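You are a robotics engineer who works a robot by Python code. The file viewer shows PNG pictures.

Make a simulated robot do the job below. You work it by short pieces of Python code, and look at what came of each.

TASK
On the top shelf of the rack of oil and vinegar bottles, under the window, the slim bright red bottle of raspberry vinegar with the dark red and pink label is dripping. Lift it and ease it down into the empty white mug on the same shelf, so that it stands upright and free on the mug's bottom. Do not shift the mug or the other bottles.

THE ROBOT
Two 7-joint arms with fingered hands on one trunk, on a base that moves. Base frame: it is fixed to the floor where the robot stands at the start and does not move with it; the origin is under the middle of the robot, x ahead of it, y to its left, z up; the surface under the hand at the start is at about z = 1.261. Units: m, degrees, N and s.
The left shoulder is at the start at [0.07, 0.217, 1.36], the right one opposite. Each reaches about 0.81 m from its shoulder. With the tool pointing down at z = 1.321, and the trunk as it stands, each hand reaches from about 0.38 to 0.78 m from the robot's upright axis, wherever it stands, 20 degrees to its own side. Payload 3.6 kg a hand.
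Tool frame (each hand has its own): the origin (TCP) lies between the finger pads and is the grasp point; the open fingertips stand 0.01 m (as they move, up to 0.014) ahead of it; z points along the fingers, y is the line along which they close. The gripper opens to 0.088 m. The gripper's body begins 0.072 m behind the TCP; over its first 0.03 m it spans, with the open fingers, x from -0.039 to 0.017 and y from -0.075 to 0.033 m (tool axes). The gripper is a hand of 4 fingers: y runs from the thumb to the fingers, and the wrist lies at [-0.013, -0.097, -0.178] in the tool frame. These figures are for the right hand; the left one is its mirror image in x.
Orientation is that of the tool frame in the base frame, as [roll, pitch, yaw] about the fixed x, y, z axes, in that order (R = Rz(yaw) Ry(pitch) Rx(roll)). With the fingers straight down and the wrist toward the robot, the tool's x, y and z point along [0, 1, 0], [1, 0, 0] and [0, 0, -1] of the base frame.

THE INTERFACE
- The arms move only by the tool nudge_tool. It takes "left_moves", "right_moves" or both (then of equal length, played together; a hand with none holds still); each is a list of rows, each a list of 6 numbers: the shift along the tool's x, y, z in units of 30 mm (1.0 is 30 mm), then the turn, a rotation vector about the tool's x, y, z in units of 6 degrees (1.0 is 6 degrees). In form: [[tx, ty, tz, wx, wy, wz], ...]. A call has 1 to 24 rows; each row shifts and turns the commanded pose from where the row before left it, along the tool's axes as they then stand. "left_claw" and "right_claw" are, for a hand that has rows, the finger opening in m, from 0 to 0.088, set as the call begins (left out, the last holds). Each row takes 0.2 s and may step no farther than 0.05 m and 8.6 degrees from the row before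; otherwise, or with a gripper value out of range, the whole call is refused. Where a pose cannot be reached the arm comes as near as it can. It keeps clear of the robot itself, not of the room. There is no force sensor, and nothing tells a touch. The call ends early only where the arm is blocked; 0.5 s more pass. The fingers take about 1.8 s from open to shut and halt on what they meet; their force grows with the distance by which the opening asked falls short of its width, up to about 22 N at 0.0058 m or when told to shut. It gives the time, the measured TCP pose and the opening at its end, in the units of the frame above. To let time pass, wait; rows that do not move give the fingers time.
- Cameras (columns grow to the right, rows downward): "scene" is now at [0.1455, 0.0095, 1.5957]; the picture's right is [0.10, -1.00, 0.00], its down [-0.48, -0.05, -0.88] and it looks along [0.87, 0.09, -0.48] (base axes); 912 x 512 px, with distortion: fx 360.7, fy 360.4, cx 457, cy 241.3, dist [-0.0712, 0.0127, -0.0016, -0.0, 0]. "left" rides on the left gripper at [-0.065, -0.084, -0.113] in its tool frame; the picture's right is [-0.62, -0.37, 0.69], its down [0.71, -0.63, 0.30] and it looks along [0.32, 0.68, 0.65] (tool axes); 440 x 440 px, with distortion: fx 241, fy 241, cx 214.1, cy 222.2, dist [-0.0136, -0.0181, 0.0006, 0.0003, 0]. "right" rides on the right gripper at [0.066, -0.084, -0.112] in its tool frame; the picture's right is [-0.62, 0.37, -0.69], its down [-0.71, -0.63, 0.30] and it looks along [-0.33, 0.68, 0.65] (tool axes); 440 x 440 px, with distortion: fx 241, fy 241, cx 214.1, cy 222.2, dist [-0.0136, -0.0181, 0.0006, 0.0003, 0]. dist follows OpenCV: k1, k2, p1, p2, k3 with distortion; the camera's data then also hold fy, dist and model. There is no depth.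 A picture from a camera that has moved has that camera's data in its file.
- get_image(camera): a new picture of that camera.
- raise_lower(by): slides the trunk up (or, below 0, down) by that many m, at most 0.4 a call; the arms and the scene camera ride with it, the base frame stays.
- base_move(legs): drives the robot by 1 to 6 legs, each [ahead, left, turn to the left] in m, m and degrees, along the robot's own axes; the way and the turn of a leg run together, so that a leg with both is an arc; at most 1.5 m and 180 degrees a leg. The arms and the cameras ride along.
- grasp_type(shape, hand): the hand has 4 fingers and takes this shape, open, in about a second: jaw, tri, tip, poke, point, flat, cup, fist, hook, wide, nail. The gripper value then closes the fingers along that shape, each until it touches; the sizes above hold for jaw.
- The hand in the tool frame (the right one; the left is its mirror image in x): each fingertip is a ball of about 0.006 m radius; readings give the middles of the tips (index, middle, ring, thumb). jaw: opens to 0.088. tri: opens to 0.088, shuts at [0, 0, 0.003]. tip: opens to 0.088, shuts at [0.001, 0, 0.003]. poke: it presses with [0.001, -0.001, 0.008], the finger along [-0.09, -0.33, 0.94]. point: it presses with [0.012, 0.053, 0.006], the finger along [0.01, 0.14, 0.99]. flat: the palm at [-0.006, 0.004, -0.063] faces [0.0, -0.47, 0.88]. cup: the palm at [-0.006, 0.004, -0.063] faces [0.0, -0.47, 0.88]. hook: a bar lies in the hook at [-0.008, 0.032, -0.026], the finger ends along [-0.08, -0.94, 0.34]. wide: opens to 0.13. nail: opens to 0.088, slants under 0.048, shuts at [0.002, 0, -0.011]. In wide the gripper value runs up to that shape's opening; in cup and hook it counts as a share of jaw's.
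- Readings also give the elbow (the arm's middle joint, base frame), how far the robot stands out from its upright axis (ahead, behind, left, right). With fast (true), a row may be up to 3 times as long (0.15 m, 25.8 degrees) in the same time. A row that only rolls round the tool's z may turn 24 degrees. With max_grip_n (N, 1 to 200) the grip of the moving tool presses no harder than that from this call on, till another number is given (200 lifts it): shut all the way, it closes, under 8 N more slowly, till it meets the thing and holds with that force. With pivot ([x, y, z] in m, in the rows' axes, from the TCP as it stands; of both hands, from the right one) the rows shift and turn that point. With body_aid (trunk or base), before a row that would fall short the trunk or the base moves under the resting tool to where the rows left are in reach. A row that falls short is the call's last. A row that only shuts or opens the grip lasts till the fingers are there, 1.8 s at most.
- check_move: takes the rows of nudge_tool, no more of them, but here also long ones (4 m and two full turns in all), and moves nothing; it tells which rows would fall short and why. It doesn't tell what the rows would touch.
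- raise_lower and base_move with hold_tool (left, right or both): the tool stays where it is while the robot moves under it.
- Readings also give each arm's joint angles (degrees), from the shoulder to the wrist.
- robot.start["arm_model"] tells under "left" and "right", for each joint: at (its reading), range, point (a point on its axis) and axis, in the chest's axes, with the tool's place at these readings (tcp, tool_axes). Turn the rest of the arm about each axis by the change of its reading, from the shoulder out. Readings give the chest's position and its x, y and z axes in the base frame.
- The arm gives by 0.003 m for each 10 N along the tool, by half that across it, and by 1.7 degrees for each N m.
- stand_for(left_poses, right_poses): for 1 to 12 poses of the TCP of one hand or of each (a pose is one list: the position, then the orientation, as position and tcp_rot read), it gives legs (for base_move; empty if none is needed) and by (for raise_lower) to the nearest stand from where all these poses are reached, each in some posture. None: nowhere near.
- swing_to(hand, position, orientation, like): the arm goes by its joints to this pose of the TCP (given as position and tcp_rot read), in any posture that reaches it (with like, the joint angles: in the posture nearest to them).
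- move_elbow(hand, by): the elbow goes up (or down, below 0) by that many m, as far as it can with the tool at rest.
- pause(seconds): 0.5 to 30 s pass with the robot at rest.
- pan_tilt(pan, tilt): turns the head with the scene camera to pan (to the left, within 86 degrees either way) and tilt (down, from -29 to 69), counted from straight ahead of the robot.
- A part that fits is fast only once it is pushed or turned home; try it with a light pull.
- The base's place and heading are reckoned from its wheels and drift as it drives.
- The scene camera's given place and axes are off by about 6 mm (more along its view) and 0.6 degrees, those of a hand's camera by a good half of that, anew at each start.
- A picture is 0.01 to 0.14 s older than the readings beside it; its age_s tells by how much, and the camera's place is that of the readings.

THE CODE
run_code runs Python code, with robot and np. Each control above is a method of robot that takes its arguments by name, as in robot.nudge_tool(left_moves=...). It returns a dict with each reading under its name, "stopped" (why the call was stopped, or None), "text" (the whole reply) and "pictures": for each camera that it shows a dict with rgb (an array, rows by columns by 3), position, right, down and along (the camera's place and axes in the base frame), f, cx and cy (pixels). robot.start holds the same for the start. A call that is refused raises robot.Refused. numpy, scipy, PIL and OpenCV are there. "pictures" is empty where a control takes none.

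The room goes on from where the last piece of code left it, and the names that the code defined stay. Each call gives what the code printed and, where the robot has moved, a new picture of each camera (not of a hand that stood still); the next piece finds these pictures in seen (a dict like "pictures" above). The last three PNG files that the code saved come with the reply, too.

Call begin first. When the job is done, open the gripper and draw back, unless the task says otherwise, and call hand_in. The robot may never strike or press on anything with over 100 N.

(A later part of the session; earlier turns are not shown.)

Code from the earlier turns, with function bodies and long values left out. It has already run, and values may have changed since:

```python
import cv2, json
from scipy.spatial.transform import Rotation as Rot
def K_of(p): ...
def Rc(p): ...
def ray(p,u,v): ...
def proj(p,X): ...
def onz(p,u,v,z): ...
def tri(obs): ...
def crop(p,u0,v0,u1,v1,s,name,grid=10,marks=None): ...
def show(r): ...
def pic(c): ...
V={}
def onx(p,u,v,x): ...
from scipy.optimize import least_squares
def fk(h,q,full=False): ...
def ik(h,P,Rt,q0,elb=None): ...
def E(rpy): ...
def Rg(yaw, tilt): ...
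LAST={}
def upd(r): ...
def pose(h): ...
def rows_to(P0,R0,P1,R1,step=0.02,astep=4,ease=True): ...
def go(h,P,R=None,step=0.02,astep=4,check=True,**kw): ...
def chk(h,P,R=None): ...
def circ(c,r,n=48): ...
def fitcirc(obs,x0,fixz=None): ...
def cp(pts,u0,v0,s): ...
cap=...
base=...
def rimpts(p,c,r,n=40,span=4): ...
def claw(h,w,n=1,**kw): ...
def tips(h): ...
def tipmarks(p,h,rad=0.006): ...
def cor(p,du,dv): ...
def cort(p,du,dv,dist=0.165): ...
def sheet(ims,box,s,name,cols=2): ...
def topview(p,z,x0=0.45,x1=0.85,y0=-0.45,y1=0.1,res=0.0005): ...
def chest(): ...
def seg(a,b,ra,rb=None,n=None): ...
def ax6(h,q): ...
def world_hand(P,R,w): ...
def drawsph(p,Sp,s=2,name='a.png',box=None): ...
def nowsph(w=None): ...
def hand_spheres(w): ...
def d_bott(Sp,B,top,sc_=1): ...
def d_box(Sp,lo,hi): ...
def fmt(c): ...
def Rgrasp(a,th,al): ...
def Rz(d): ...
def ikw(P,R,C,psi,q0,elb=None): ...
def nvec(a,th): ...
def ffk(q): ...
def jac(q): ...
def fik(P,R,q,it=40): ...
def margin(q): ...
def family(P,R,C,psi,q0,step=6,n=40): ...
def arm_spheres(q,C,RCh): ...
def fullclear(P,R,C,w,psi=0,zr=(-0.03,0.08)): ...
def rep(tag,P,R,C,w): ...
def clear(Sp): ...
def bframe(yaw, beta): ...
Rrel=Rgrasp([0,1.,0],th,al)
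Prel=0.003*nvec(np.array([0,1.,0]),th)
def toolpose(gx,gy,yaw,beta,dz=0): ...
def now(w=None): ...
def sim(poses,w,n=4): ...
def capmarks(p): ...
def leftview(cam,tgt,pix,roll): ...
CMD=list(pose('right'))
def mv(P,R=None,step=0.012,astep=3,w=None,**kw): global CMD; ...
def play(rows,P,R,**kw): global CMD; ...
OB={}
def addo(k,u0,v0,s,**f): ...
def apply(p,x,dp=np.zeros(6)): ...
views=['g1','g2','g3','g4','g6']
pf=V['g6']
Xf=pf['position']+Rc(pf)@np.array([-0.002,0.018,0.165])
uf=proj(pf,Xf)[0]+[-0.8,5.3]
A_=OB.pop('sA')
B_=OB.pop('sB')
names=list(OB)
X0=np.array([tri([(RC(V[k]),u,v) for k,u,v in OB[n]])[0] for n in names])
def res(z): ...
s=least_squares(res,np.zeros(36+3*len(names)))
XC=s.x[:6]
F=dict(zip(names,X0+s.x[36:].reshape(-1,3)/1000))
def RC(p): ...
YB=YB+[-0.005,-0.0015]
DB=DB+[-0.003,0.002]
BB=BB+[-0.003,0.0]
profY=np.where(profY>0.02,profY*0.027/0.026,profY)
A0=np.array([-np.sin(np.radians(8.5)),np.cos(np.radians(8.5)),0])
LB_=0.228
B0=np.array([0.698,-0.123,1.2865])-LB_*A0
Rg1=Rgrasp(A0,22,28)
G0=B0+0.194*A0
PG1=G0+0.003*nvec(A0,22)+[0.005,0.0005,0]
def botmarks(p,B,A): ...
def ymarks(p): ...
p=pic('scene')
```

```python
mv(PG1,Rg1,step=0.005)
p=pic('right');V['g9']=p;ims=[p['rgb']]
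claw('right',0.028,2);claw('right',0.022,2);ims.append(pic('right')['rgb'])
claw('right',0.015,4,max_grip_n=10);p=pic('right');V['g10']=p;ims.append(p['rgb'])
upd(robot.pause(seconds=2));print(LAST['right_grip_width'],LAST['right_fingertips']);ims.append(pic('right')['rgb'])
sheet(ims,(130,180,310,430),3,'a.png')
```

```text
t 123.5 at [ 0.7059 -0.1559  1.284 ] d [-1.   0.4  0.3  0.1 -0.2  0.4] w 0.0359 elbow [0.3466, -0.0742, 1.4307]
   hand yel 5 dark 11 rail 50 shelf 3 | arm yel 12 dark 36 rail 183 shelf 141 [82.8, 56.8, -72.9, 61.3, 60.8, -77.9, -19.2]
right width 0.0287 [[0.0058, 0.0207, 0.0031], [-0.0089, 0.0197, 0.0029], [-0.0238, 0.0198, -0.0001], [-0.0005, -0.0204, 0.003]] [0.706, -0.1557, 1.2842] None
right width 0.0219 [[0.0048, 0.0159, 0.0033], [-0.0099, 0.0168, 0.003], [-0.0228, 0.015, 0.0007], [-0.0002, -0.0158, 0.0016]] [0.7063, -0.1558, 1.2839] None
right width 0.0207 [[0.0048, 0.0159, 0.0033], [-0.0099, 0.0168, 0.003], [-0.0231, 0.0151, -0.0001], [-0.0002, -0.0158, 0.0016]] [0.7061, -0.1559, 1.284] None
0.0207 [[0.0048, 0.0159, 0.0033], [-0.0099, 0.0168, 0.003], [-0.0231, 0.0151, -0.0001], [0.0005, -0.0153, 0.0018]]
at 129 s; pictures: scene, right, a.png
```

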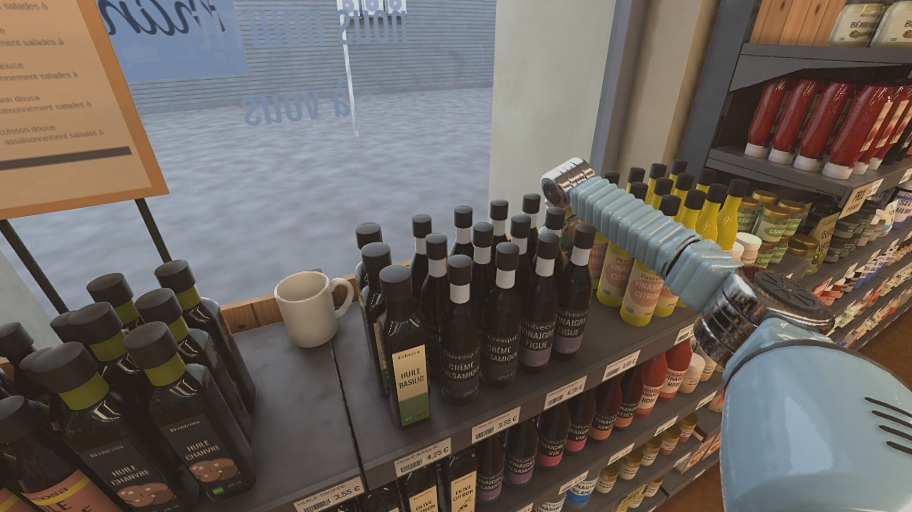

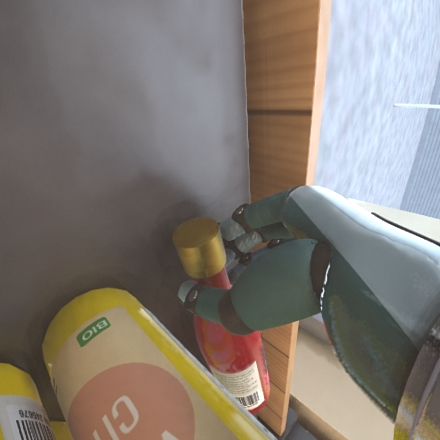

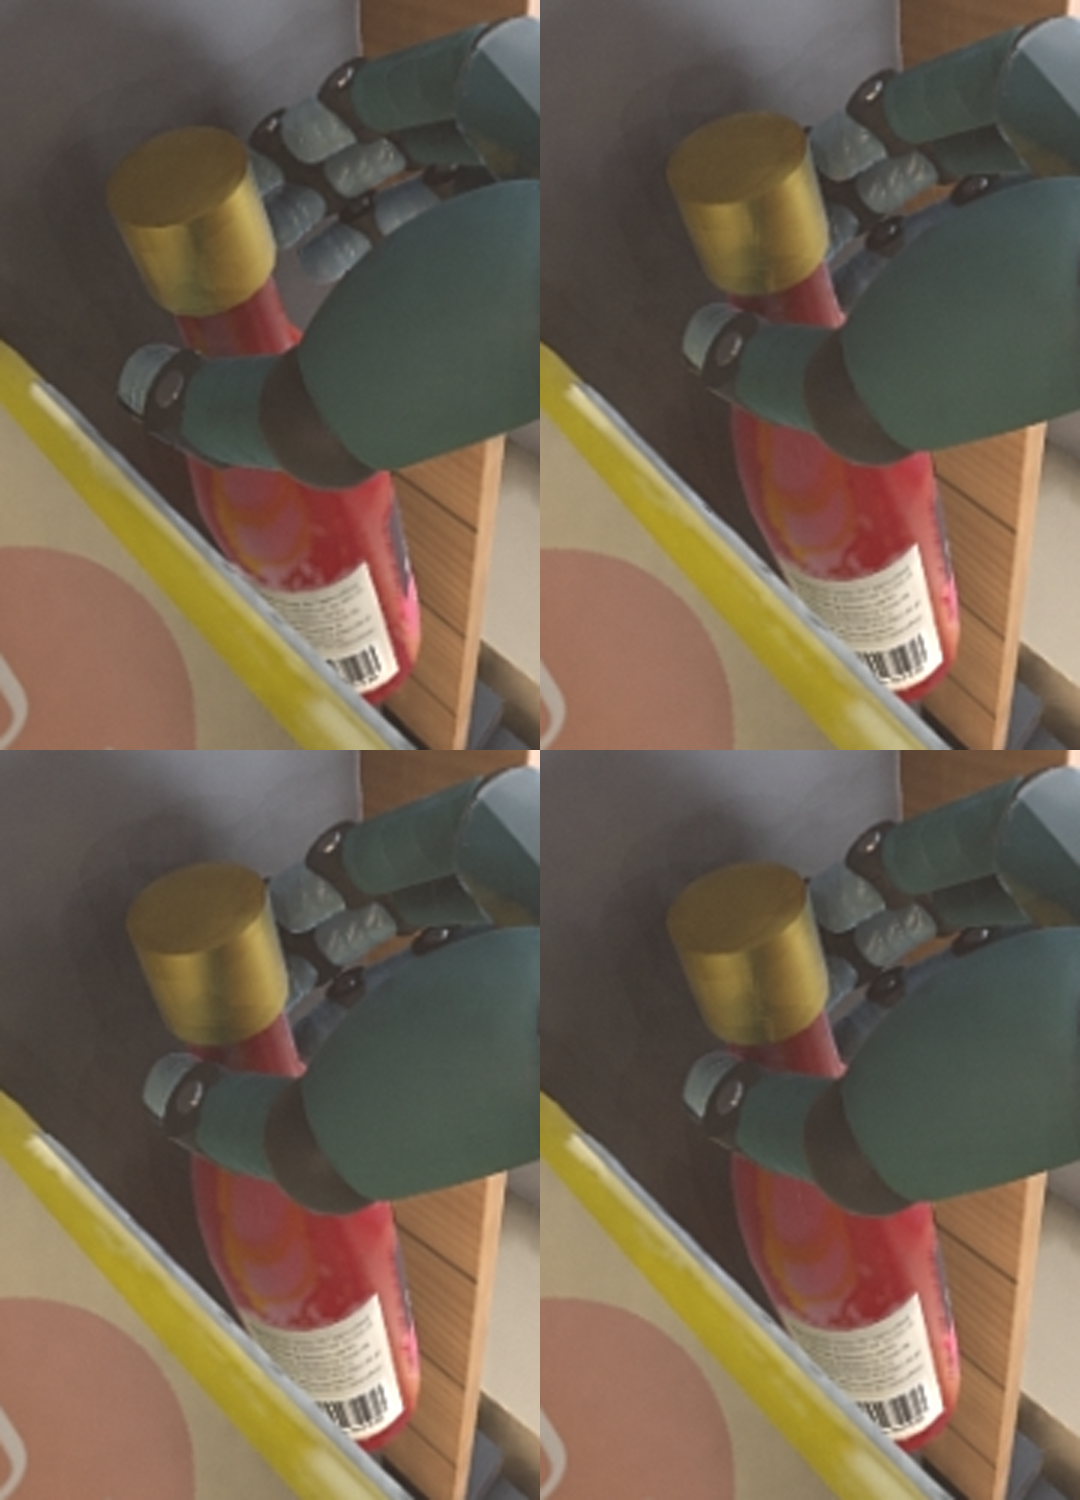

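```python
sG=0.192;ZS=1.263
def toolpose(gx,gy,yaw,beta,dz=0):
    b=np.radians(beta);c=0.003;G=np.array([gx,gy,ZS+c+(0.0235-c)*np.cos(b)+(sG-c)*np.sin(b)+dz]);F_=bframe(yaw,beta)
    return G+F_@Prel,F_@Rrel
Gs=CMD[0]-bframe(8.5,0)@Prel;print(Gs)
ST=np.array([Gs[0],Gs[1],8.5,0,0]);print(toolpose(*ST)[0]-CMD[0])
def tilt(to,n):
    global ST
    to=np.array(to,float);ws=np.ones(n);ws[[0,-1]]=0.35;ws[[1,-2]]=0.7;ts=np.cumsum(ws)/ws.sum();rows=[];P0,R0=CMD
    for t in ts:
        P,R=toolpose(*(ST+(to-ST)*t));rows.append([float(x) for x in np.r_[R0.T@(P-P0)/0.03,np.degrees(Rot.from_matrix(R0.T@R).as_rotvec())/6]]);P0,R0=P,R
    ST=to;r=play(rows,P,R);print('   tips',r['right_fingertips']);return r
PATH=[(0.714,-0.154,6.5,3,0),(0.725,-0.14,3,7,0),(0.728,-0.118,1.5,14,0),(0.728,-0.078,0.5,25,0),(0.728,-0.035,0,35,0),(0.728,0.005,0,45,0),(0.728,0.05,0,60,0),(0.728,0.08,0,75,0),(0.728,0.09,0,90,0)]
sim([toolpose(*x) for x in PATH],0.02)
tilt(PATH[0],6);ims=[V['g10']['rgb'],pic('right')['rgb']]
for i in range(2):
    upd(robot.pause(seconds=3));print(LAST['right_grip_width'],LAST['right_fingertips']);ims.append(pic('right')['rgb'])
sheet(ims,(130,180,310,430),3,'a.png')
```

```text
[ 0.708  -0.1561  1.2865]
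[ 0.  0. -0.]
[ 0.713 -0.154  1.294] e0 hand yel 14 dark 12 rail 50 shelf 8 | arm yel 12 dark 37 rail 185 shelf 142 [ 85.  54. -72.  56.  62. -80. -20.] elb [ 0.358 -0.069  1.437]
[ 0.724 -0.14   1.307] e0 hand yel 23 dark 14 rail 46 shelf 19 | arm yel 15 dark 37 rail 190 shelf 145 [ 87.  49. -71.  48.  63. -82. -19.] elb [ 0.376 -0.052  1.445]
[ 0.727 -0.117  1.329] e0 hand yel 36 dark 14 rail 49 shelf 35 | arm yel 22 dark 31 rail 201 shelf 150 [ 90.  45. -69.  43.  67. -86. -19.] elb [ 0.386 -0.04   1.456]
[ 0.727 -0.077  1.362] e0 hand yel 47 dark 9 rail 63 shelf 61 | arm yel 31 dark 27 rail 227 shelf 159 [ 93.  42. -64.  39.  73. -92. -17.] elb [ 0.394 -0.029  1.469]
[ 0.727 -0.033  1.389] e0 hand yel 63 dark 24 rail 83 shelf 93 | arm yel 43 dark 23 rail 256 shelf 167 [ 94.  40. -60.  38.  79. -95. -12.] elb [ 0.398 -0.021  1.476]
[0.727 0.007 1.412] e0 hand yel 83 dark 44 rail 101 shelf 118 | arm yel 54 dark 18 rail 272 shelf 171 [ 94.  39. -56.  38.  85. -97.  -7.] elb [ 0.402 -0.016  1.478]
[0.727 0.052 1.439] e0 hand yel 101 dark 46 rail 119 shelf 139 | arm yel 61 dark 12 rail 274 shelf 165 [ 92.  38. -50.  38.  94. -97.  -1.] elb [ 0.404 -0.013  1.472]
[0.727 0.083 1.453] e0 hand yel 105 dark 50 rail 137 shelf 158 | arm yel 52 dark 8 rail 250 shelf 146 [ 86.  38. -43.  41. 103. -94.   4.] elb [ 0.403 -0.017  1.452]
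[0.727 0.093 1.455] e0 hand yel 94 dark 43 rail 145 shelf 167 | arm yel 29 dark 9 rail 207 shelf 122 [ 79.  38. -36.  42. 113. -91.   6.] elb [ 0.4   -0.021  1.425]
t 130.7 at [ 0.7141 -0.1535  1.2929] d [ 1.2  0.5 -0.7 -0.1  0.1  0.5] w 0.0204 elbow [0.3596, -0.0663, 1.4345]
   hand yel 20 dark 15 rail 48 shelf 15 | arm yel 12 dark 46 rail 188 shelf 144 [84.7, 53.2, -71.7, 54.8, 62.0, -79.9, -20.7]
   tips [[0.0048, 0.0159, 0.0033], [-0.0099, 0.0168, 0.003], [-0.0231, 0.0151, -0.0001], [0.0005, -0.0153, 0.0018]]
0.0204 [[0.0048, 0.0159, 0.0033], [-0.0099, 0.0168, 0.003], [-0.0231, 0.0151, -0.0001], [0.0005, -0.0153, 0.0018]]
0.0204 [[0.0048, 0.0159, 0.0033], [-0.0099, 0.0168, 0.003], [-0.0235, 0.0152, 0.0017], [0.0005, -0.0153, 0.0018]]
at 137 s; pictures: scene, right, a.png
```

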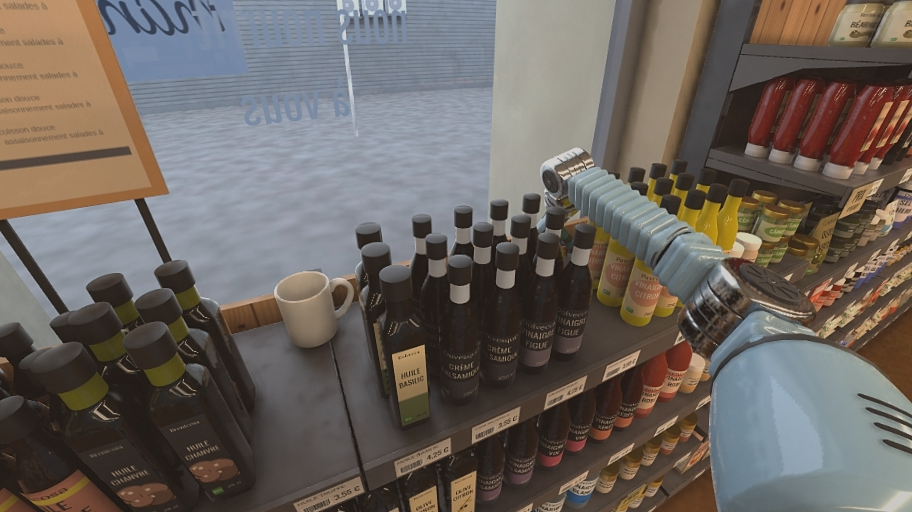

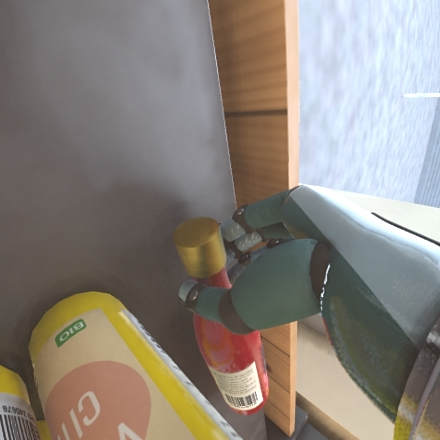

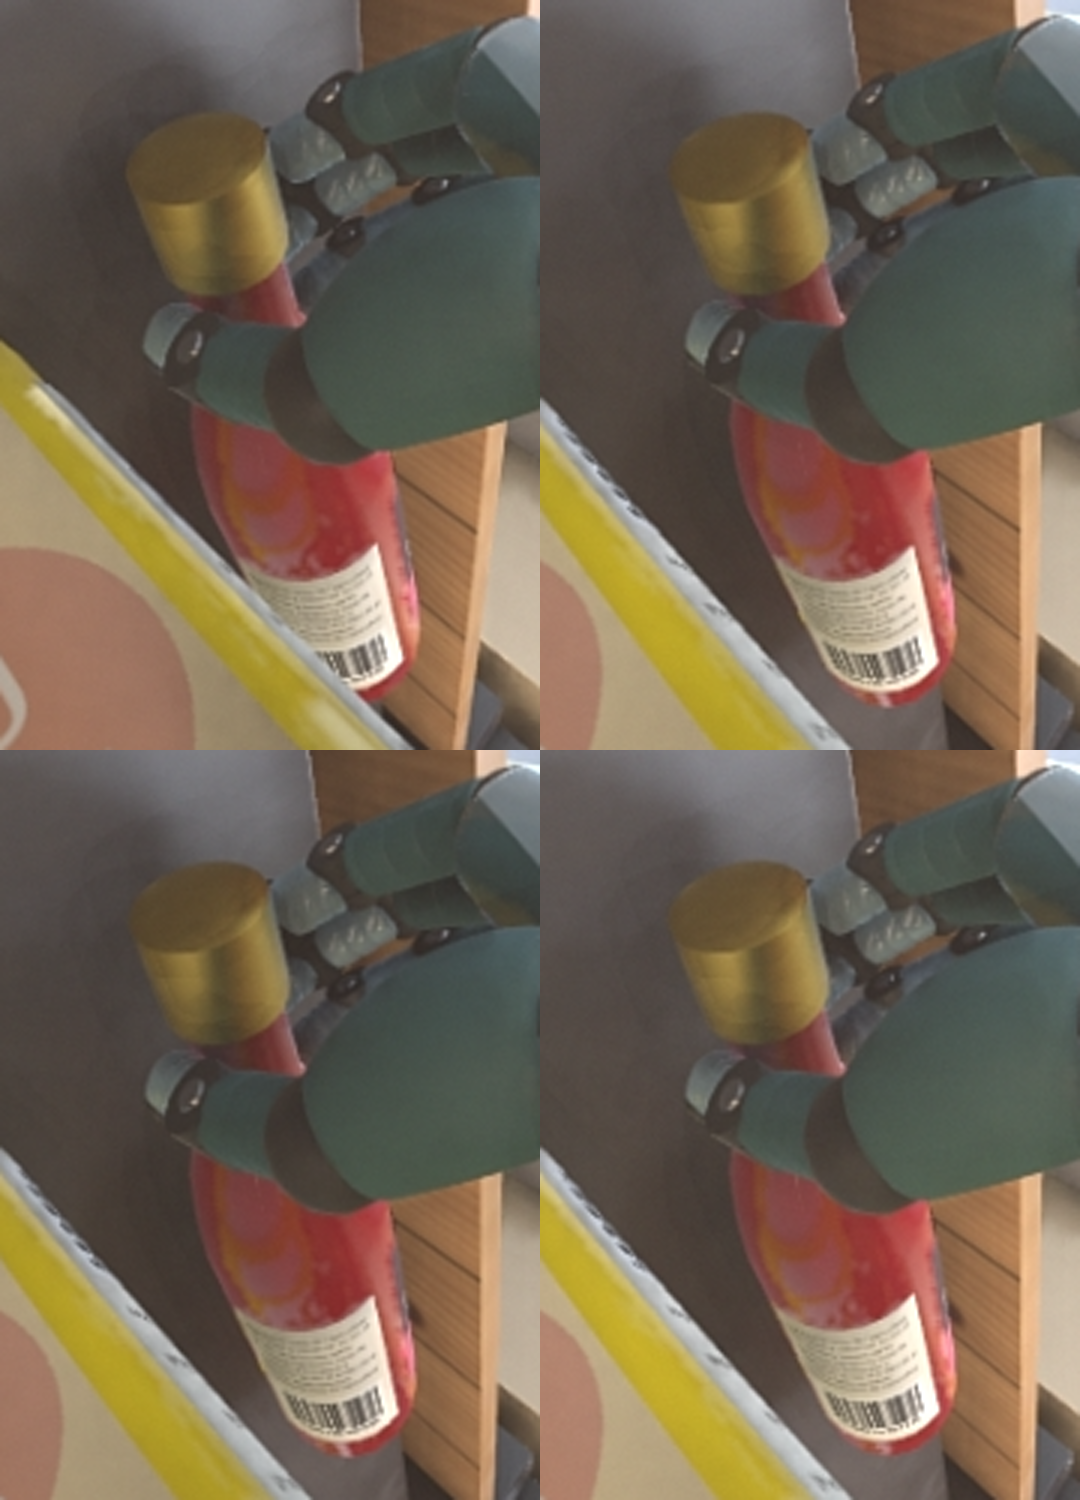

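```python
PATH=[(0.727,-0.141,3,7,0),(0.732,-0.122,1,14,0),(0.733,-0.086,0.5,25,0),(0.732,-0.05,0,35,0),(0.731,-0.015,0,45,0),(0.73,0.028,0,60,0),(0.73,0.057,0,75,0),(0.73,0.068,0,90,0)]
sim([toolpose(*x) for x in PATH],0.02)
ims=[]
for x in PATH[:2]:
    tilt(x,8);ims.append(pic('right')['rgb'])
sheet(ims,(130,180,310,430),3,'a.png')
```

```text
[ 0.726 -0.141  1.307] e0 hand yel 24 dark 14 rail 45 shelf 18 | arm yel 15 dark 36 rail 188 shelf 144 [ 87.  48. -71.  47.  63. -82. -19.] elb [ 0.378 -0.049  1.445]
[ 0.731 -0.121  1.329] e0 hand yel 37 dark 19 rail 47 shelf 35 | arm yel 21 dark 28 rail 200 shelf 149 [ 91.  43. -68.  39.  67. -86. -20.] elb [ 0.392 -0.033  1.458]
[ 0.732 -0.085  1.362] e0 hand yel 47 dark 16 rail 60 shelf 61 | arm yel 31 dark 20 rail 225 shelf 159 [ 94.  39. -64.  32.  72. -91. -20.] elb [ 0.402 -0.017  1.476]
[ 0.731 -0.048  1.389] e0 hand yel 59 dark 29 rail 80 shelf 93 | arm yel 47 dark 18 rail 254 shelf 172 [ 96.  37. -61.  29.  77. -95. -17.] elb [ 0.406 -0.008  1.486]
[ 0.73  -0.013  1.412] e0 hand yel 74 dark 50 rail 99 shelf 118 | arm yel 57 dark 17 rail 271 shelf 179 [ 97.  35. -56.  28.  82. -98. -14.] elb [ 0.408 -0.003  1.491]
[0.729 0.03  1.439] e0 hand yel 88 dark 49 rail 118 shelf 139 | arm yel 61 dark 13 rail 273 shelf 177 [ 95.  35. -49.  28.  91. -99.  -7.] elb [ 0.409 -0.003  1.486]
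[0.729 0.06  1.453] e0 hand yel 89 dark 52 rail 136 shelf 158 | arm yel 45 dark 9 rail 249 shelf 158 [ 90.  36. -42.  31. 100. -97.  -1.] elb [ 0.408 -0.009  1.466]
[0.729 0.071 1.455] e0 hand yel 76 dark 51 rail 144 shelf 167 | arm yel 15 dark 10 rail 206 shelf 133 [ 82.  37. -35.  33. 110. -95.   2.] elb [ 0.405 -0.015  1.439]
t 138.9 at [ 0.7253 -0.1404  1.3056] d [-0.6  0.3 -1.   0.2 -0.1  0.1] w 0.0205 elbow [0.3762, -0.0498, 1.4424]
   hand yel 34 dark 16 rail 44 shelf 28 | arm yel 20 dark 37 rail 195 shelf 147 [87.2, 47.8, -70.4, 46.8, 62.9, -82.2, -19.5]
   tips [[0.0048, 0.0159, 0.0033], [-0.0099, 0.0168, 0.003], [-0.0235, 0.0152, 0.0017], [0.0005, -0.0153, 0.0018]]
t 140.9 at [ 0.7313 -0.1214  1.329 ] d [ 0.4 -0.1  0.1  0.2 -0.2  0.3] w 0.0205 elbow [0.3909, -0.0302, 1.457]
   hand yel 44 dark 20 rail 55 shelf 52 | arm yel 26 dark 30 rail 216 shelf 155 [90.3, 43.4, -67.4, 39.4, 66.0, -85.9, -20.4]
   tips [[0.0048, 0.0159, 0.0033], [-0.0099, 0.0168, 0.003], [-0.0225, 0.0139, -0.0004], [0.002, -0.0152, 0.0016]]
at 141 s; pictures: scene, right, a.png
```

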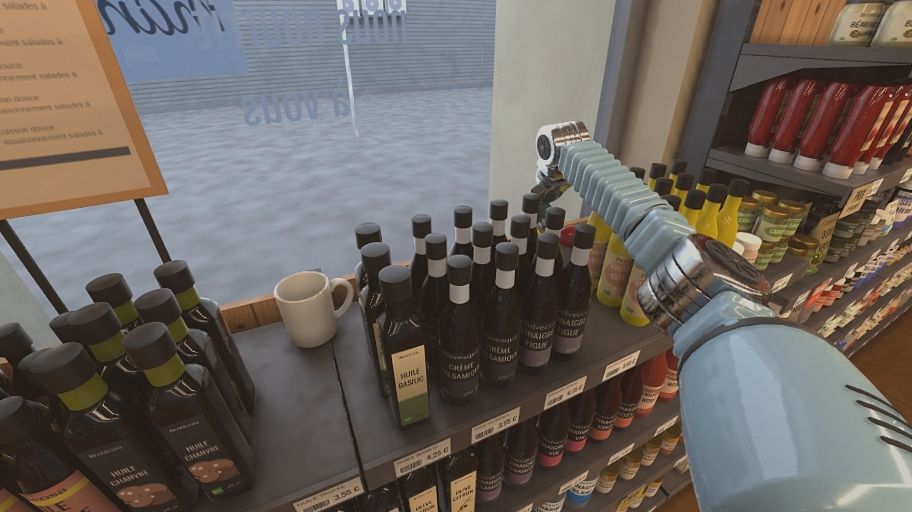

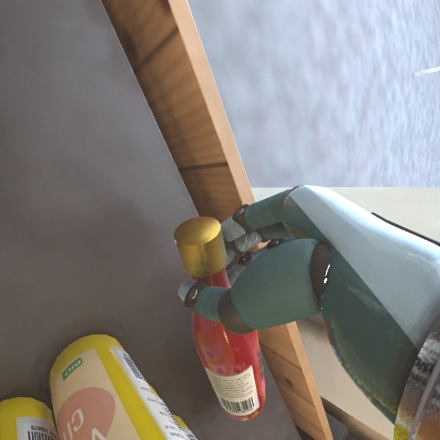

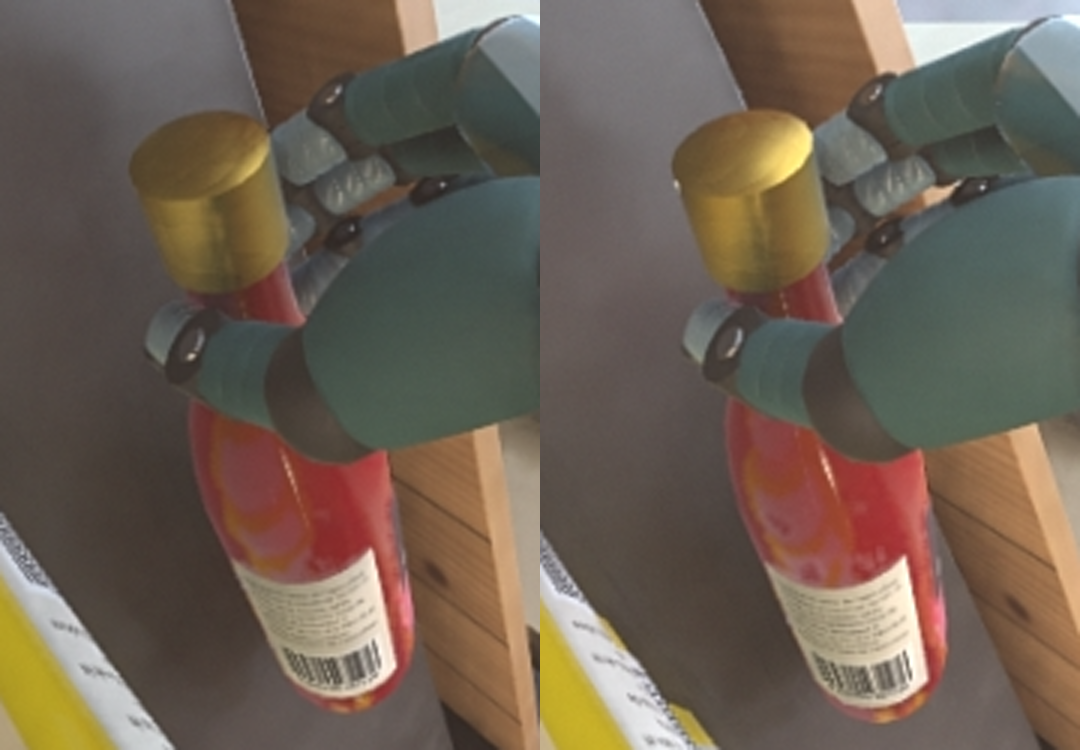

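```python
from scipy.ndimage import map_coordinates
from scipy.spatial import ConvexHull
LBt=0.226
def ring(p,T,A,d,r,n=72):
    h=np.cross(A,[0.3,0.2,0.1]);h/=np.linalg.norm(h);m=np.cross(A,h);an=np.linspace(0,2*np.pi,n,endpoint=False)
    return proj(p,T-d*A+r*(np.outer(np.cos(an),h)+np.outer(np.sin(an),m)))
PARTS={'cap':[(0,0.0125),(0.0245,0.0125)],'body':[(0.11,0.0238),(LBt-0.005,0.0238),(LBt,0.0205)]}
def hull(p,T,A,part):
    q=np.vstack([ring(p,T,A,d,r) for d,r in PARTS[part]]);return q[ConvexHull(q).vertices]
def sdist(H,pts):
    Hh=H.astype(np.float32).reshape(-1,1,2)*50;return np.array([-cv2.pointPolygonTest(Hh,(float(u*50),float(v*50)),True)/50 for u,v in pts])
def edges(p,T,A,part,span,keep):
    H=hull(p,T,A,part);Hc=np.vstack([H,H[:1]]);L=np.r_[0,np.cumsum(np.linalg.norm(np.diff(Hc,axis=0),axis=1))];t=np.arange(0,L[-1],2.5)
    q=np.stack([np.interp(t,L,Hc[:,0]),np.interp(t,L,Hc[:,1])],1);tg=np.roll(q,-1,0)-np.roll(q,1,0);nr=np.stack([tg[:,1],-tg[:,0]],1);nr/=np.linalg.norm(nr,axis=1)[:,None]
    g=cv2.GaussianBlur(p['rgb'].astype(np.float32),(0,0),0.6);out=[];tt=np.linspace(-span,span,int(8*span)+1)
    for a,n_ in zip(q,nr):
        if not keep(a,n_):continue
        xy=a+tt[:,None]*n_;val=np.stack([map_coordinates(g[...,c],[xy[:,1],xy[:,0]],order=1,mode='nearest') for c in range(3)],1)
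        gr=np.linalg.norm(val[4:]-val[:-4],axis=1)*np.exp(-0.3*(tt[2:-2]/span)**2);k=gr.argmax()
        if 0<k<len(gr)-1 and gr[k]>6: out.append(xy[k+2])
    return np.array(out)
def fitbot(p,T,A,its=(5,3,2),capv=266,bodyv=345,show_=None):
    T=np.array(T);A=np.array(A)/np.linalg.norm(A)
    for sp in its:
        ax=proj(p,np.array([T,T-LBt*A]));ad=(ax[1]-ax[0])/np.linalg.norm(ax[1]-ax[0]);q0=proj(p,T-0.118*A)[0]
        ec=edges(p,T,A,'cap',sp,lambda a,n:a[1]<capv);eb=edges(p,T,A,'body',sp,lambda a,n:(a-q0)@ad>0 and a[1]>bodyv and a[1]<437)
        e1=np.cross(A,[0.3,0.2,0.1]);e1/=np.linalg.norm(e1);e2=np.cross(A,e1)
        def un(x):
            a=A+(x[3]*e1+x[4]*e2)/200;return T+x[:3]/1000,a/np.linalg.norm(a)
        def f(x):
            t,a=un(x-10);return np.r_[sdist(hull(p,t,a,'cap'),ec),sdist(hull(p,t,a,'body'),eb),(x-10)*0.05]
        s=least_squares(f,np.full(5,10.),loss='soft_l1',f_scale=0.5,diff_step=0.01);T,A=un(s.x-10)
    if show_: crop(p,120,180,320,440,4,show_,grid=20,marks=np.vstack([ring(p,T,A,d,r,40) for k in PARTS for d,r in PARTS[k]]))
    return T,A,np.median(np.abs(s.fun))
P,R=pose('right');a=bframe(ST[2],ST[3])@[0,1,0];G=P-bframe(ST[2],ST[3])@Prel
INH=[R.T@(G+0.034*a-P),R.T@a]
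def track(show_='a.png',**kw):
    global INH
    p=RC(pic('right'));P,R=pose('right');T,A,e=fitbot(p,P+R@INH[0],R@INH[1],show_=show_,**kw);INH=[R.T@(T-P),R.T@A]
    Bc=T-LBt*A;low=Bc[2]+0.003*A[2]-0.0208*np.sqrt(1-A[2]**2)-0.003
    print('   in hand top',(INH[0]*1000).round(1),'axis',INH[1].round(3),'| world top',T,'foot',Bc,'low %.4f'%low,'elev %.1f'%np.degrees(np.arcsin(A[2])),'A',A.round(3),'res %.2f'%e);return T,A
print(INH);track();track()
```

```text
[array([ 0.0286,  0.0002, -0.0186]), array([ 0.8834,  0.0064, -0.4687])]
   in hand top [ 29.    0.3 -20.8] axis [ 0.873  0.008 -0.488] | world top [ 0.7326 -0.0881  1.3418] foot [ 0.7342 -0.3063  1.2829] low 1.2606 elev 15.1 A [-0.007  0.965  0.261] res 0.29
   in hand top [ 28.8   0.6 -20.7] axis [ 0.868  0.018 -0.497] | world top [ 0.7329 -0.0883  1.3416] foot [ 0.7314 -0.3061  1.2814] low 1.2591 elev 15.5 A [0.006 0.964 0.267] res 0.26
at 141 s; pictures: a.png
```

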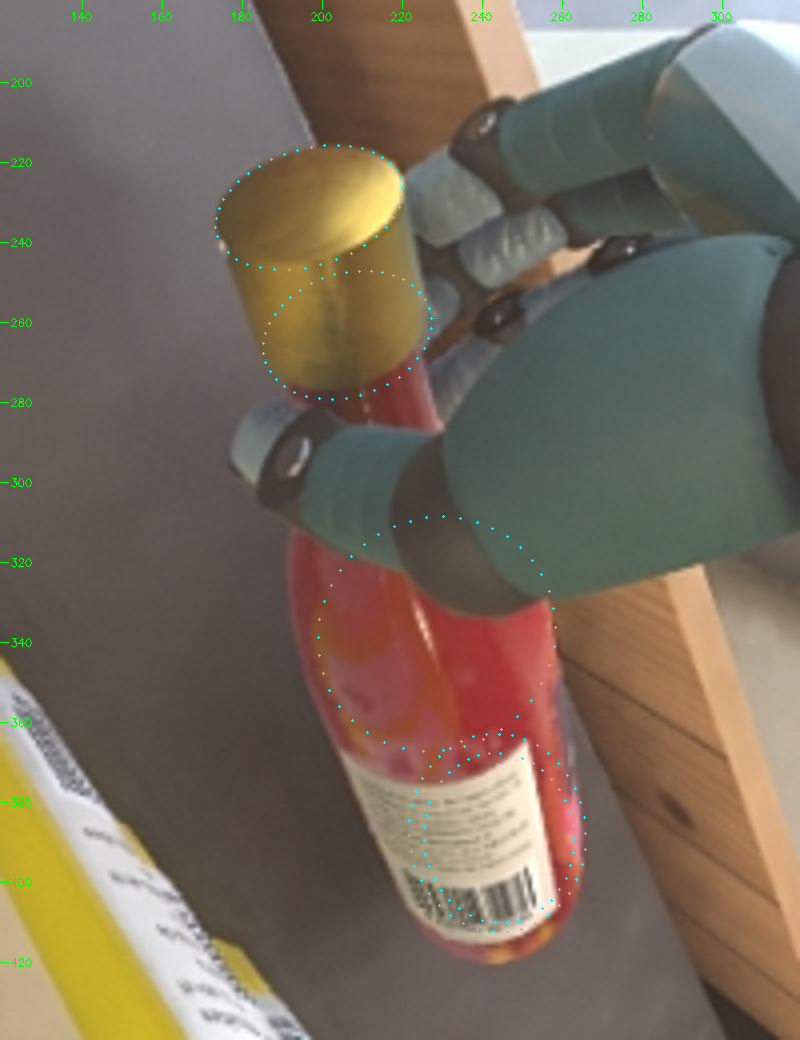

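```python
PARTS={'cap':[(0,0.0125),(0.0245,0.0125)],'body':[(0.11,0.0238),(0.2006,0.0238)]}
def track(show_='a.png',its=(6,3,2),pp=None,**kw):
    global INH
    p=RC(pic('right') if pp is None else pp);P,R=pose('right');T,A,e=fitbot(p,P+R@INH[0],R@INH[1],its=its,**kw);INH=[R.T@(T-P),R.T@A]
    Bc=T-LBt*A;low=Bc[2]+0.003*A[2]-0.0208*np.sqrt(max(0,1-A[2]**2))-0.003
    if show_: crop(p,120,180,320,440,4,show_,grid=20,marks=np.vstack([ring(p,T,A,d,r,40) for d,r in [(0,.0125),(.0245,.0125),(.117,.0238),(.2006,.0238),(LBt,.0215)]]))
    print('   in hand top',(INH[0]*1000).round(1),'axis',INH[1].round(3),'| world top',T,'foot',Bc,'low %.4f'%low,'elev %.1f'%np.degrees(np.arcsin(A[2])),'A',A.round(3),'res %.2f'%e);return T,A
track();track()
```

```text
in hand top [ 28.9   0.8 -20.6] axis [ 0.869  0.033 -0.493] | world top [ 0.733  -0.0882  1.3415] foot [ 0.7288 -0.3065  1.2832] low 1.2609 elev 14.9 A [0.019 0.966 0.258] res 0.27
   in hand top [ 29.2   0.4 -21.3] axis [ 0.867  0.058 -0.495] | world top [ 0.7328 -0.0878  1.3422] foot [ 0.7233 -0.3064  1.2856] low 1.2632 elev 14.5 A [0.042 0.967 0.25 ] res 0.23
at 141 s; pictures: a.png
```

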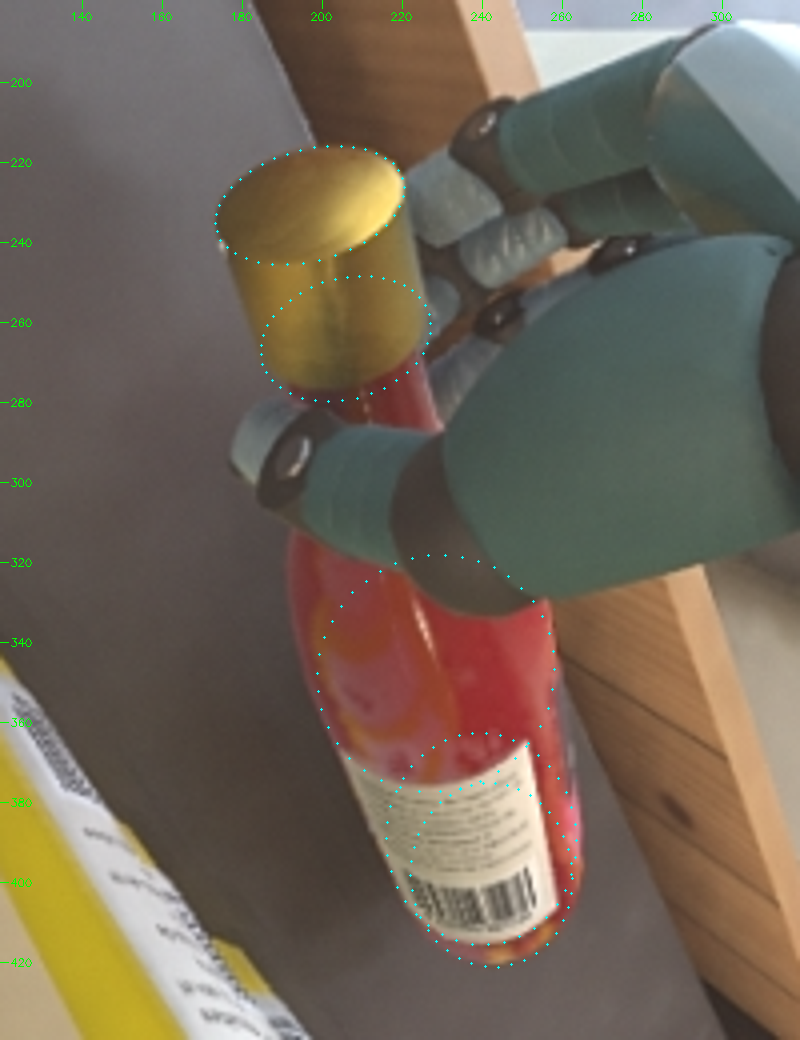

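```python
tilt((0.733,-0.087,3,25,0),10);track('a.png')
tilt((0.732,-0.05,3,35,0),10);track('b.png')
```

```text
t 143.4 at [ 0.7325 -0.0848  1.3617] d [ 0.7  1.1 -0.2  0.1  0.3  0.2] w 0.0205 elbow [0.4058, -0.0088, 1.4784]
   hand yel 57 dark 24 rail 74 shelf 86 | arm yel 43 dark 16 rail 248 shelf 170 [94.9, 37.3, -62.9, 28.4, 70.9, -91.5, -24.6]
   tips [[0.0048, 0.0159, 0.0033], [-0.0099, 0.0168, 0.003], [-0.0225, 0.0139, -0.0004], [0.002, -0.0152, 0.0016]]
   in hand top [ 27.   -0.2 -19.8] axis [ 0.862  0.082 -0.499] | world top [ 0.7326 -0.0566  1.3798] foot [ 0.7232 -0.2611  1.2839] low 1.2634 elev 25.1 A [0.041 0.905 0.424] res 0.23
t 145.7 at [ 0.7318 -0.0479  1.3903] d [ 1.   0.6  1.4 -0.   0.   0.3] w 0.0206 elbow [0.4101, 0.0051, 1.4955]
   hand yel 73 dark 52 rail 95 shelf 114 | arm yel 61 dark 12 rail 267 shelf 183 [98.0, 33.3, -58.6, 22.1, 74.7, -95.8, -23.5]
   tips [[0.0048, 0.0159, 0.0033], [-0.0099, 0.0168, 0.003], [-0.0225, 0.0139, -0.0004], [0.0004, -0.0145, 0.0016]]
   in hand top [ 26.4   0.7 -20.8] axis [ 0.86   0.075 -0.505] | world top [ 0.7333 -0.0237  1.4136] foot [ 0.7244 -0.2076  1.2825] low 1.2643 elev 35.5 A [0.04  0.814 0.58 ] res 0.25
at 146 s; pictures: scene, right, a.png, b.png
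```

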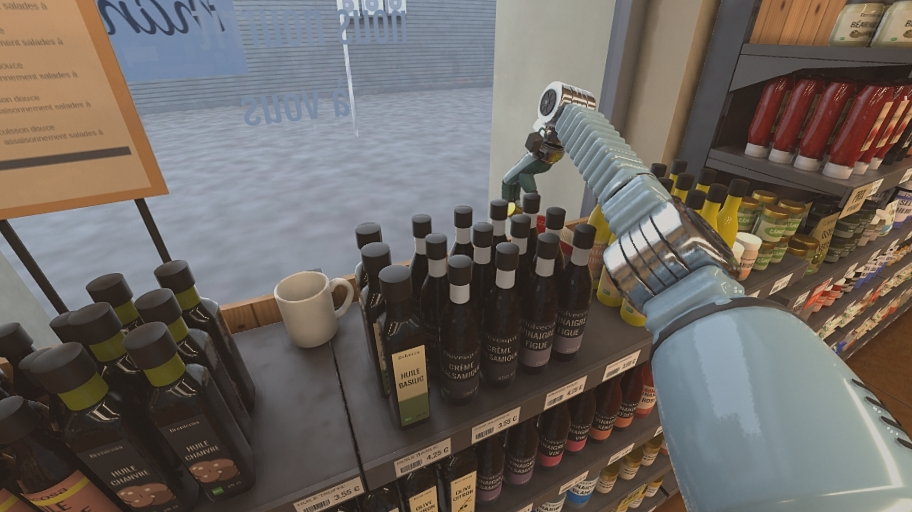

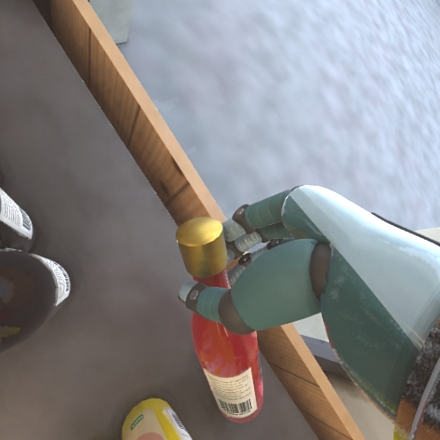

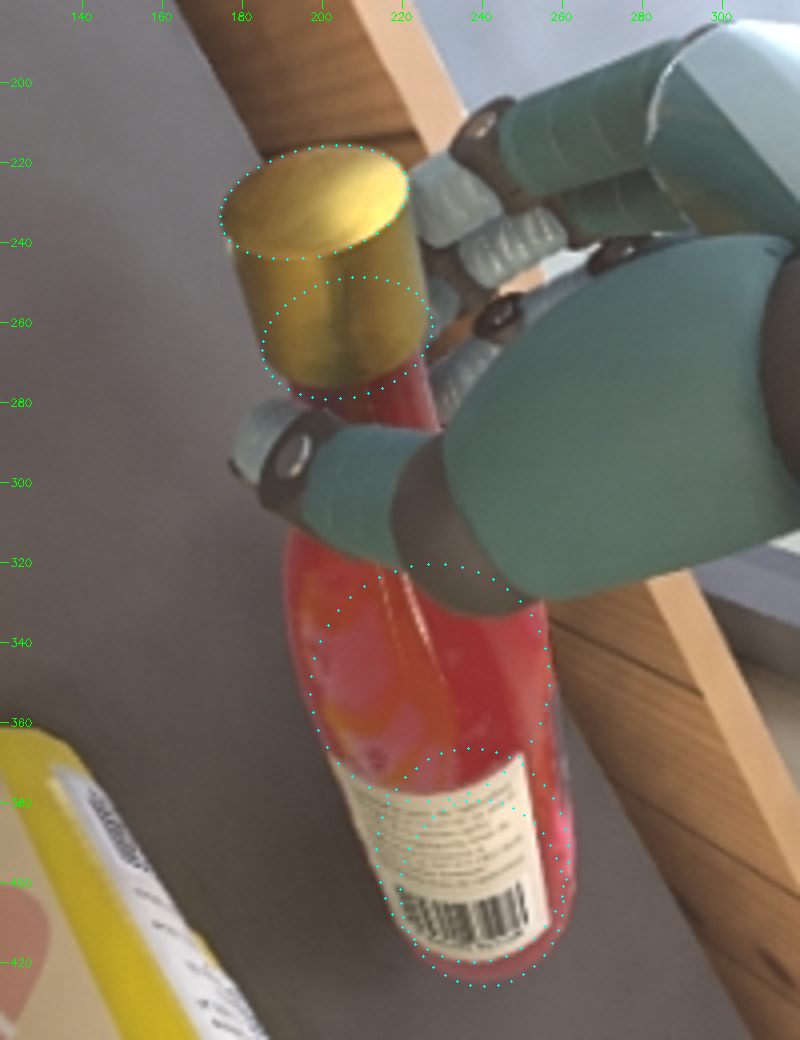

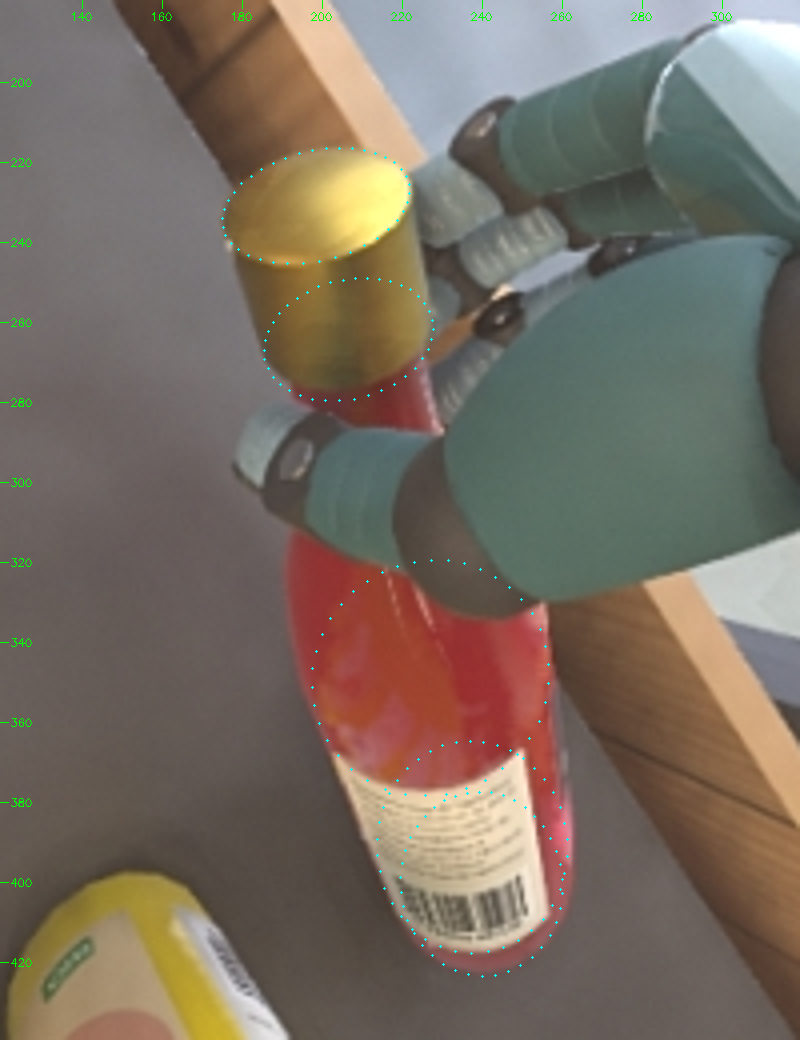

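```python
def rotbetween(a,b):
    ax=np.cross(a,b);n=np.linalg.norm(ax);return np.eye(3) if n<1e-9 else Rot.from_rotvec(ax/n*np.arctan2(n,a@b)).as_matrix()
Pc,Rc_=CMD;Aw=Rc_@INH[1];Gt=INH[0]-0.034*INH[1];print('G in tool',Gt)
a35=bframe(0,35)@[0,1,0];Rrel=bframe(0,35).T@rotbetween(Aw,a35)@Rc_
yaw0=np.degrees(np.arctan2(-Aw[0],Aw[1]));b0=np.degrees(np.arcsin(Aw[2]))
def toolpose(gx,gy,yaw,beta,dz=0,rho=0):
    b=np.radians(beta);c=0.003;G=np.array([gx,gy,ZS+c+(0.0235-c)*np.cos(b)+(sG-c)*np.sin(b)+dz]);R=bframe(yaw,beta)@Rot.from_euler('y',-rho,degrees=True).as_matrix()@Rrel
    return G-R@Gt,R
Gw=Pc+Rc_@Gt;ST=np.array([Gw[0],Gw[1],yaw0,b0,0,0]);P_,R_=toolpose(*ST);print(ST,(P_-Pc)*1e3,np.degrees(Rot.from_matrix(R_@Rc_.T).as_rotvec()))
for rho,dy in ((0,0),(12,0),(12,0.02),(20,0.02)):
    print(rho,dy)
    sim([toolpose(*x) for x in [(0.731,-0.015+dy/2,-1,45,0,rho*0.5),(0.73,0.028+dy,0,60,0,rho),(0.73,0.057+dy,0,75,0,rho),(0.73,0.075+dy,0,90,0,rho)]],0.02)
```

```text
G in tool [-0.0028 -0.0019 -0.0036]
[ 0.7309 -0.0519 -3.0313 35.488   0.      0.    ] [ 0.15   -0.0033 -0.079 ] [-0.0753 -1.4225 -1.0157]
0 0
[ 0.731 -0.011  1.411] e0 hand yel 76 dark 51 rail 99 shelf 119 | arm yel 60 dark 13 rail 270 shelf 177 [ 96.  36. -53.  29.  81. -98. -17.] elb [ 0.407 -0.006  1.485]
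[0.73  0.033 1.438] e0 hand yel 89 dark 50 rail 117 shelf 139 | arm yel 61 dark 10 rail 272 shelf 174 [ 94.  34. -46.  28.  89. -99. -12.] elb [ 0.41  -0.002  1.483]
[0.73  0.062 1.453] e0 hand yel 91 dark 53 rail 136 shelf 160 | arm yel 46 dark 6 rail 248 shelf 155 [ 89.  35. -39.  32.  99. -97.  -6.] elb [ 0.409 -0.008  1.463]
[0.73  0.08  1.456] e0 hand yel 84 dark 51 rail 145 shelf 169 | arm yel 21 dark 7 rail 206 shelf 126 [ 81.  36. -31.  36. 108. -94.  -1.] elb [ 0.406 -0.014  1.431]
12 0
[ 0.731 -0.011  1.411] e0 hand yel 74 dark 50 rail 100 shelf 119 | arm yel 40 dark 18 rail 271 shelf 161 [ 90.  43. -51.  45.  83. -93.  -8.] elb [ 0.389 -0.037  1.462]
[0.731 0.033 1.438] e0 hand yel 82 dark 49 rail 119 shelf 141 | arm yel 32 dark 35 rail 282 shelf 147 [ 83.  47. -44.  56.  92. -87.   5.] elb [ 0.377 -0.052  1.441]
[0.731 0.062 1.453] e0 hand yel 83 dark 45 rail 138 shelf 161 | arm yel 26 dark 36 rail 262 shelf 133 [ 78.  46. -38.  57. 101. -84.  10.] elb [ 0.376 -0.052  1.424]
[0.731 0.08  1.456] e0 hand yel 76 dark 30 rail 146 shelf 170 | arm yel 18 dark 37 rail 224 shelf 111 [ 70.  46. -32.  59. 111. -78.  12.] elb [ 0.37  -0.054  1.397]
12 0.02
[ 0.731 -0.001  1.411] e0 hand yel 76 dark 48 rail 100 shelf 119 | arm yel 43 dark 18 rail 271 shelf 158 [ 89.  43. -51.  48.  83. -93.  -6.] elb [ 0.389 -0.038  1.459]
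[0.731 0.053 1.438] e0 hand yel 90 dark 46 rail 119 shelf 141 | arm yel 41 dark 30 rail 282 shelf 143 [ 82.  47. -44.  59.  91. -86.   8.] elb [ 0.377 -0.051  1.437]
[0.731 0.082 1.453] e0 hand yel 100 dark 39 rail 138 shelf 161 | arm yel 36 dark 26 rail 262 shelf 129 [ 77.  46. -38.  61. 101. -82.  13.] elb [ 0.376 -0.051  1.42 ]
[0.731 0.1   1.456] e0 hand yel 94 dark 24 rail 146 shelf 170 | arm yel 32 dark 27 rail 224 shelf 107 [ 69.  46. -32.  63. 110. -75.  15.] elb [ 0.37  -0.053  1.393]
20 0.02
[ 0.732 -0.001  1.411] e0 hand yel 75 dark 48 rail 100 shelf 120 | arm yel 38 dark 22 rail 272 shelf 154 [ 86.  47. -50.  55.  83. -89.  -1.] elb [ 0.377 -0.051  1.449]
[0.732 0.052 1.438] e0 hand yel 87 dark 35 rail 120 shelf 142 | arm yel 36 dark 35 rail 285 shelf 144 [ 78.  52. -44.  70.  90. -78.  17.] elb [ 0.357 -0.071  1.426]
[0.732 0.082 1.453] e0 hand yel 99 dark 27 rail 139 shelf 163 | arm yel 34 dark 30 rail 272 shelf 132 [ 73.  52. -39.  71.  99. -73.  22.] elb [ 0.355 -0.07   1.411]
[0.732 0.1   1.456] e0 hand yel 95 dark 11 rail 146 shelf 170 | arm yel 31 dark 29 rail 238 shelf 114 [ 65.  52. -33.  73. 108. -66.  24.] elb [ 0.348 -0.071  1.387]
at 146 s; pictures: none, as the robot has not moved
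```

```python
tilt((0.731,-0.005,-1,45,0,6),12);track(None)
tilt((0.73,0.048,0,60,0,12),14);track('a.png')
```

```text
t 148.6 at [ 0.7317 -0.0009  1.4111] d [ 0.3  0.1 -0.1  0.1  0.1  0.4] w 0.0207 elbow [0.3876, -0.0362, 1.4635]
   hand yel 88 dark 48 rail 113 shelf 135 | arm yel 45 dark 32 rail 280 shelf 163 [90.0, 43.9, -54.0, 47.2, 85.0, -91.8, -6.3]
   tips [[0.0048, 0.0159, 0.0033], [-0.0099, 0.0168, 0.003], [-0.0225, 0.0139, -0.0004], [0.0004, -0.0145, 0.0016]]
   in hand top [ 27.9  -0.4 -21.8] axis [ 0.862  0.083 -0.5  ] | world top [0.7305 0.02   1.4397] foot [ 0.7272 -0.1407  1.2809] low 1.2652 elev 44.6 A [0.014 0.711 0.703] res 0.22
t 151.9 at [0.7292 0.0517 1.4373] d [-1.6 -0.9 -0.8  0.1 -0.2  0.3] w 0.0204 elbow [0.371, -0.0503, 1.4441]
   hand yel 99 dark 45 rail 135 shelf 158 | arm yel 40 dark 34 rail 282 shelf 152 [83.7, 48.4, -48.4, 59.5, 95.2, -84.3, 7.3]
   tips [[0.0054, 0.0157, 0.0034], [-0.0101, 0.0152, 0.0031], [-0.022, 0.0144, -0.0003], [0.0004, -0.0145, 0.0016]]
   in hand top [ 26.5   0.2 -22.9] axis [ 0.862  0.089 -0.499] | world top [0.728  0.063  1.4704] foot [ 0.7265 -0.0513  1.2755] low 1.2645 elev 59.6 A [0.007 0.506 0.863] res 0.22
at 152 s; pictures: scene, right, a.png
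```

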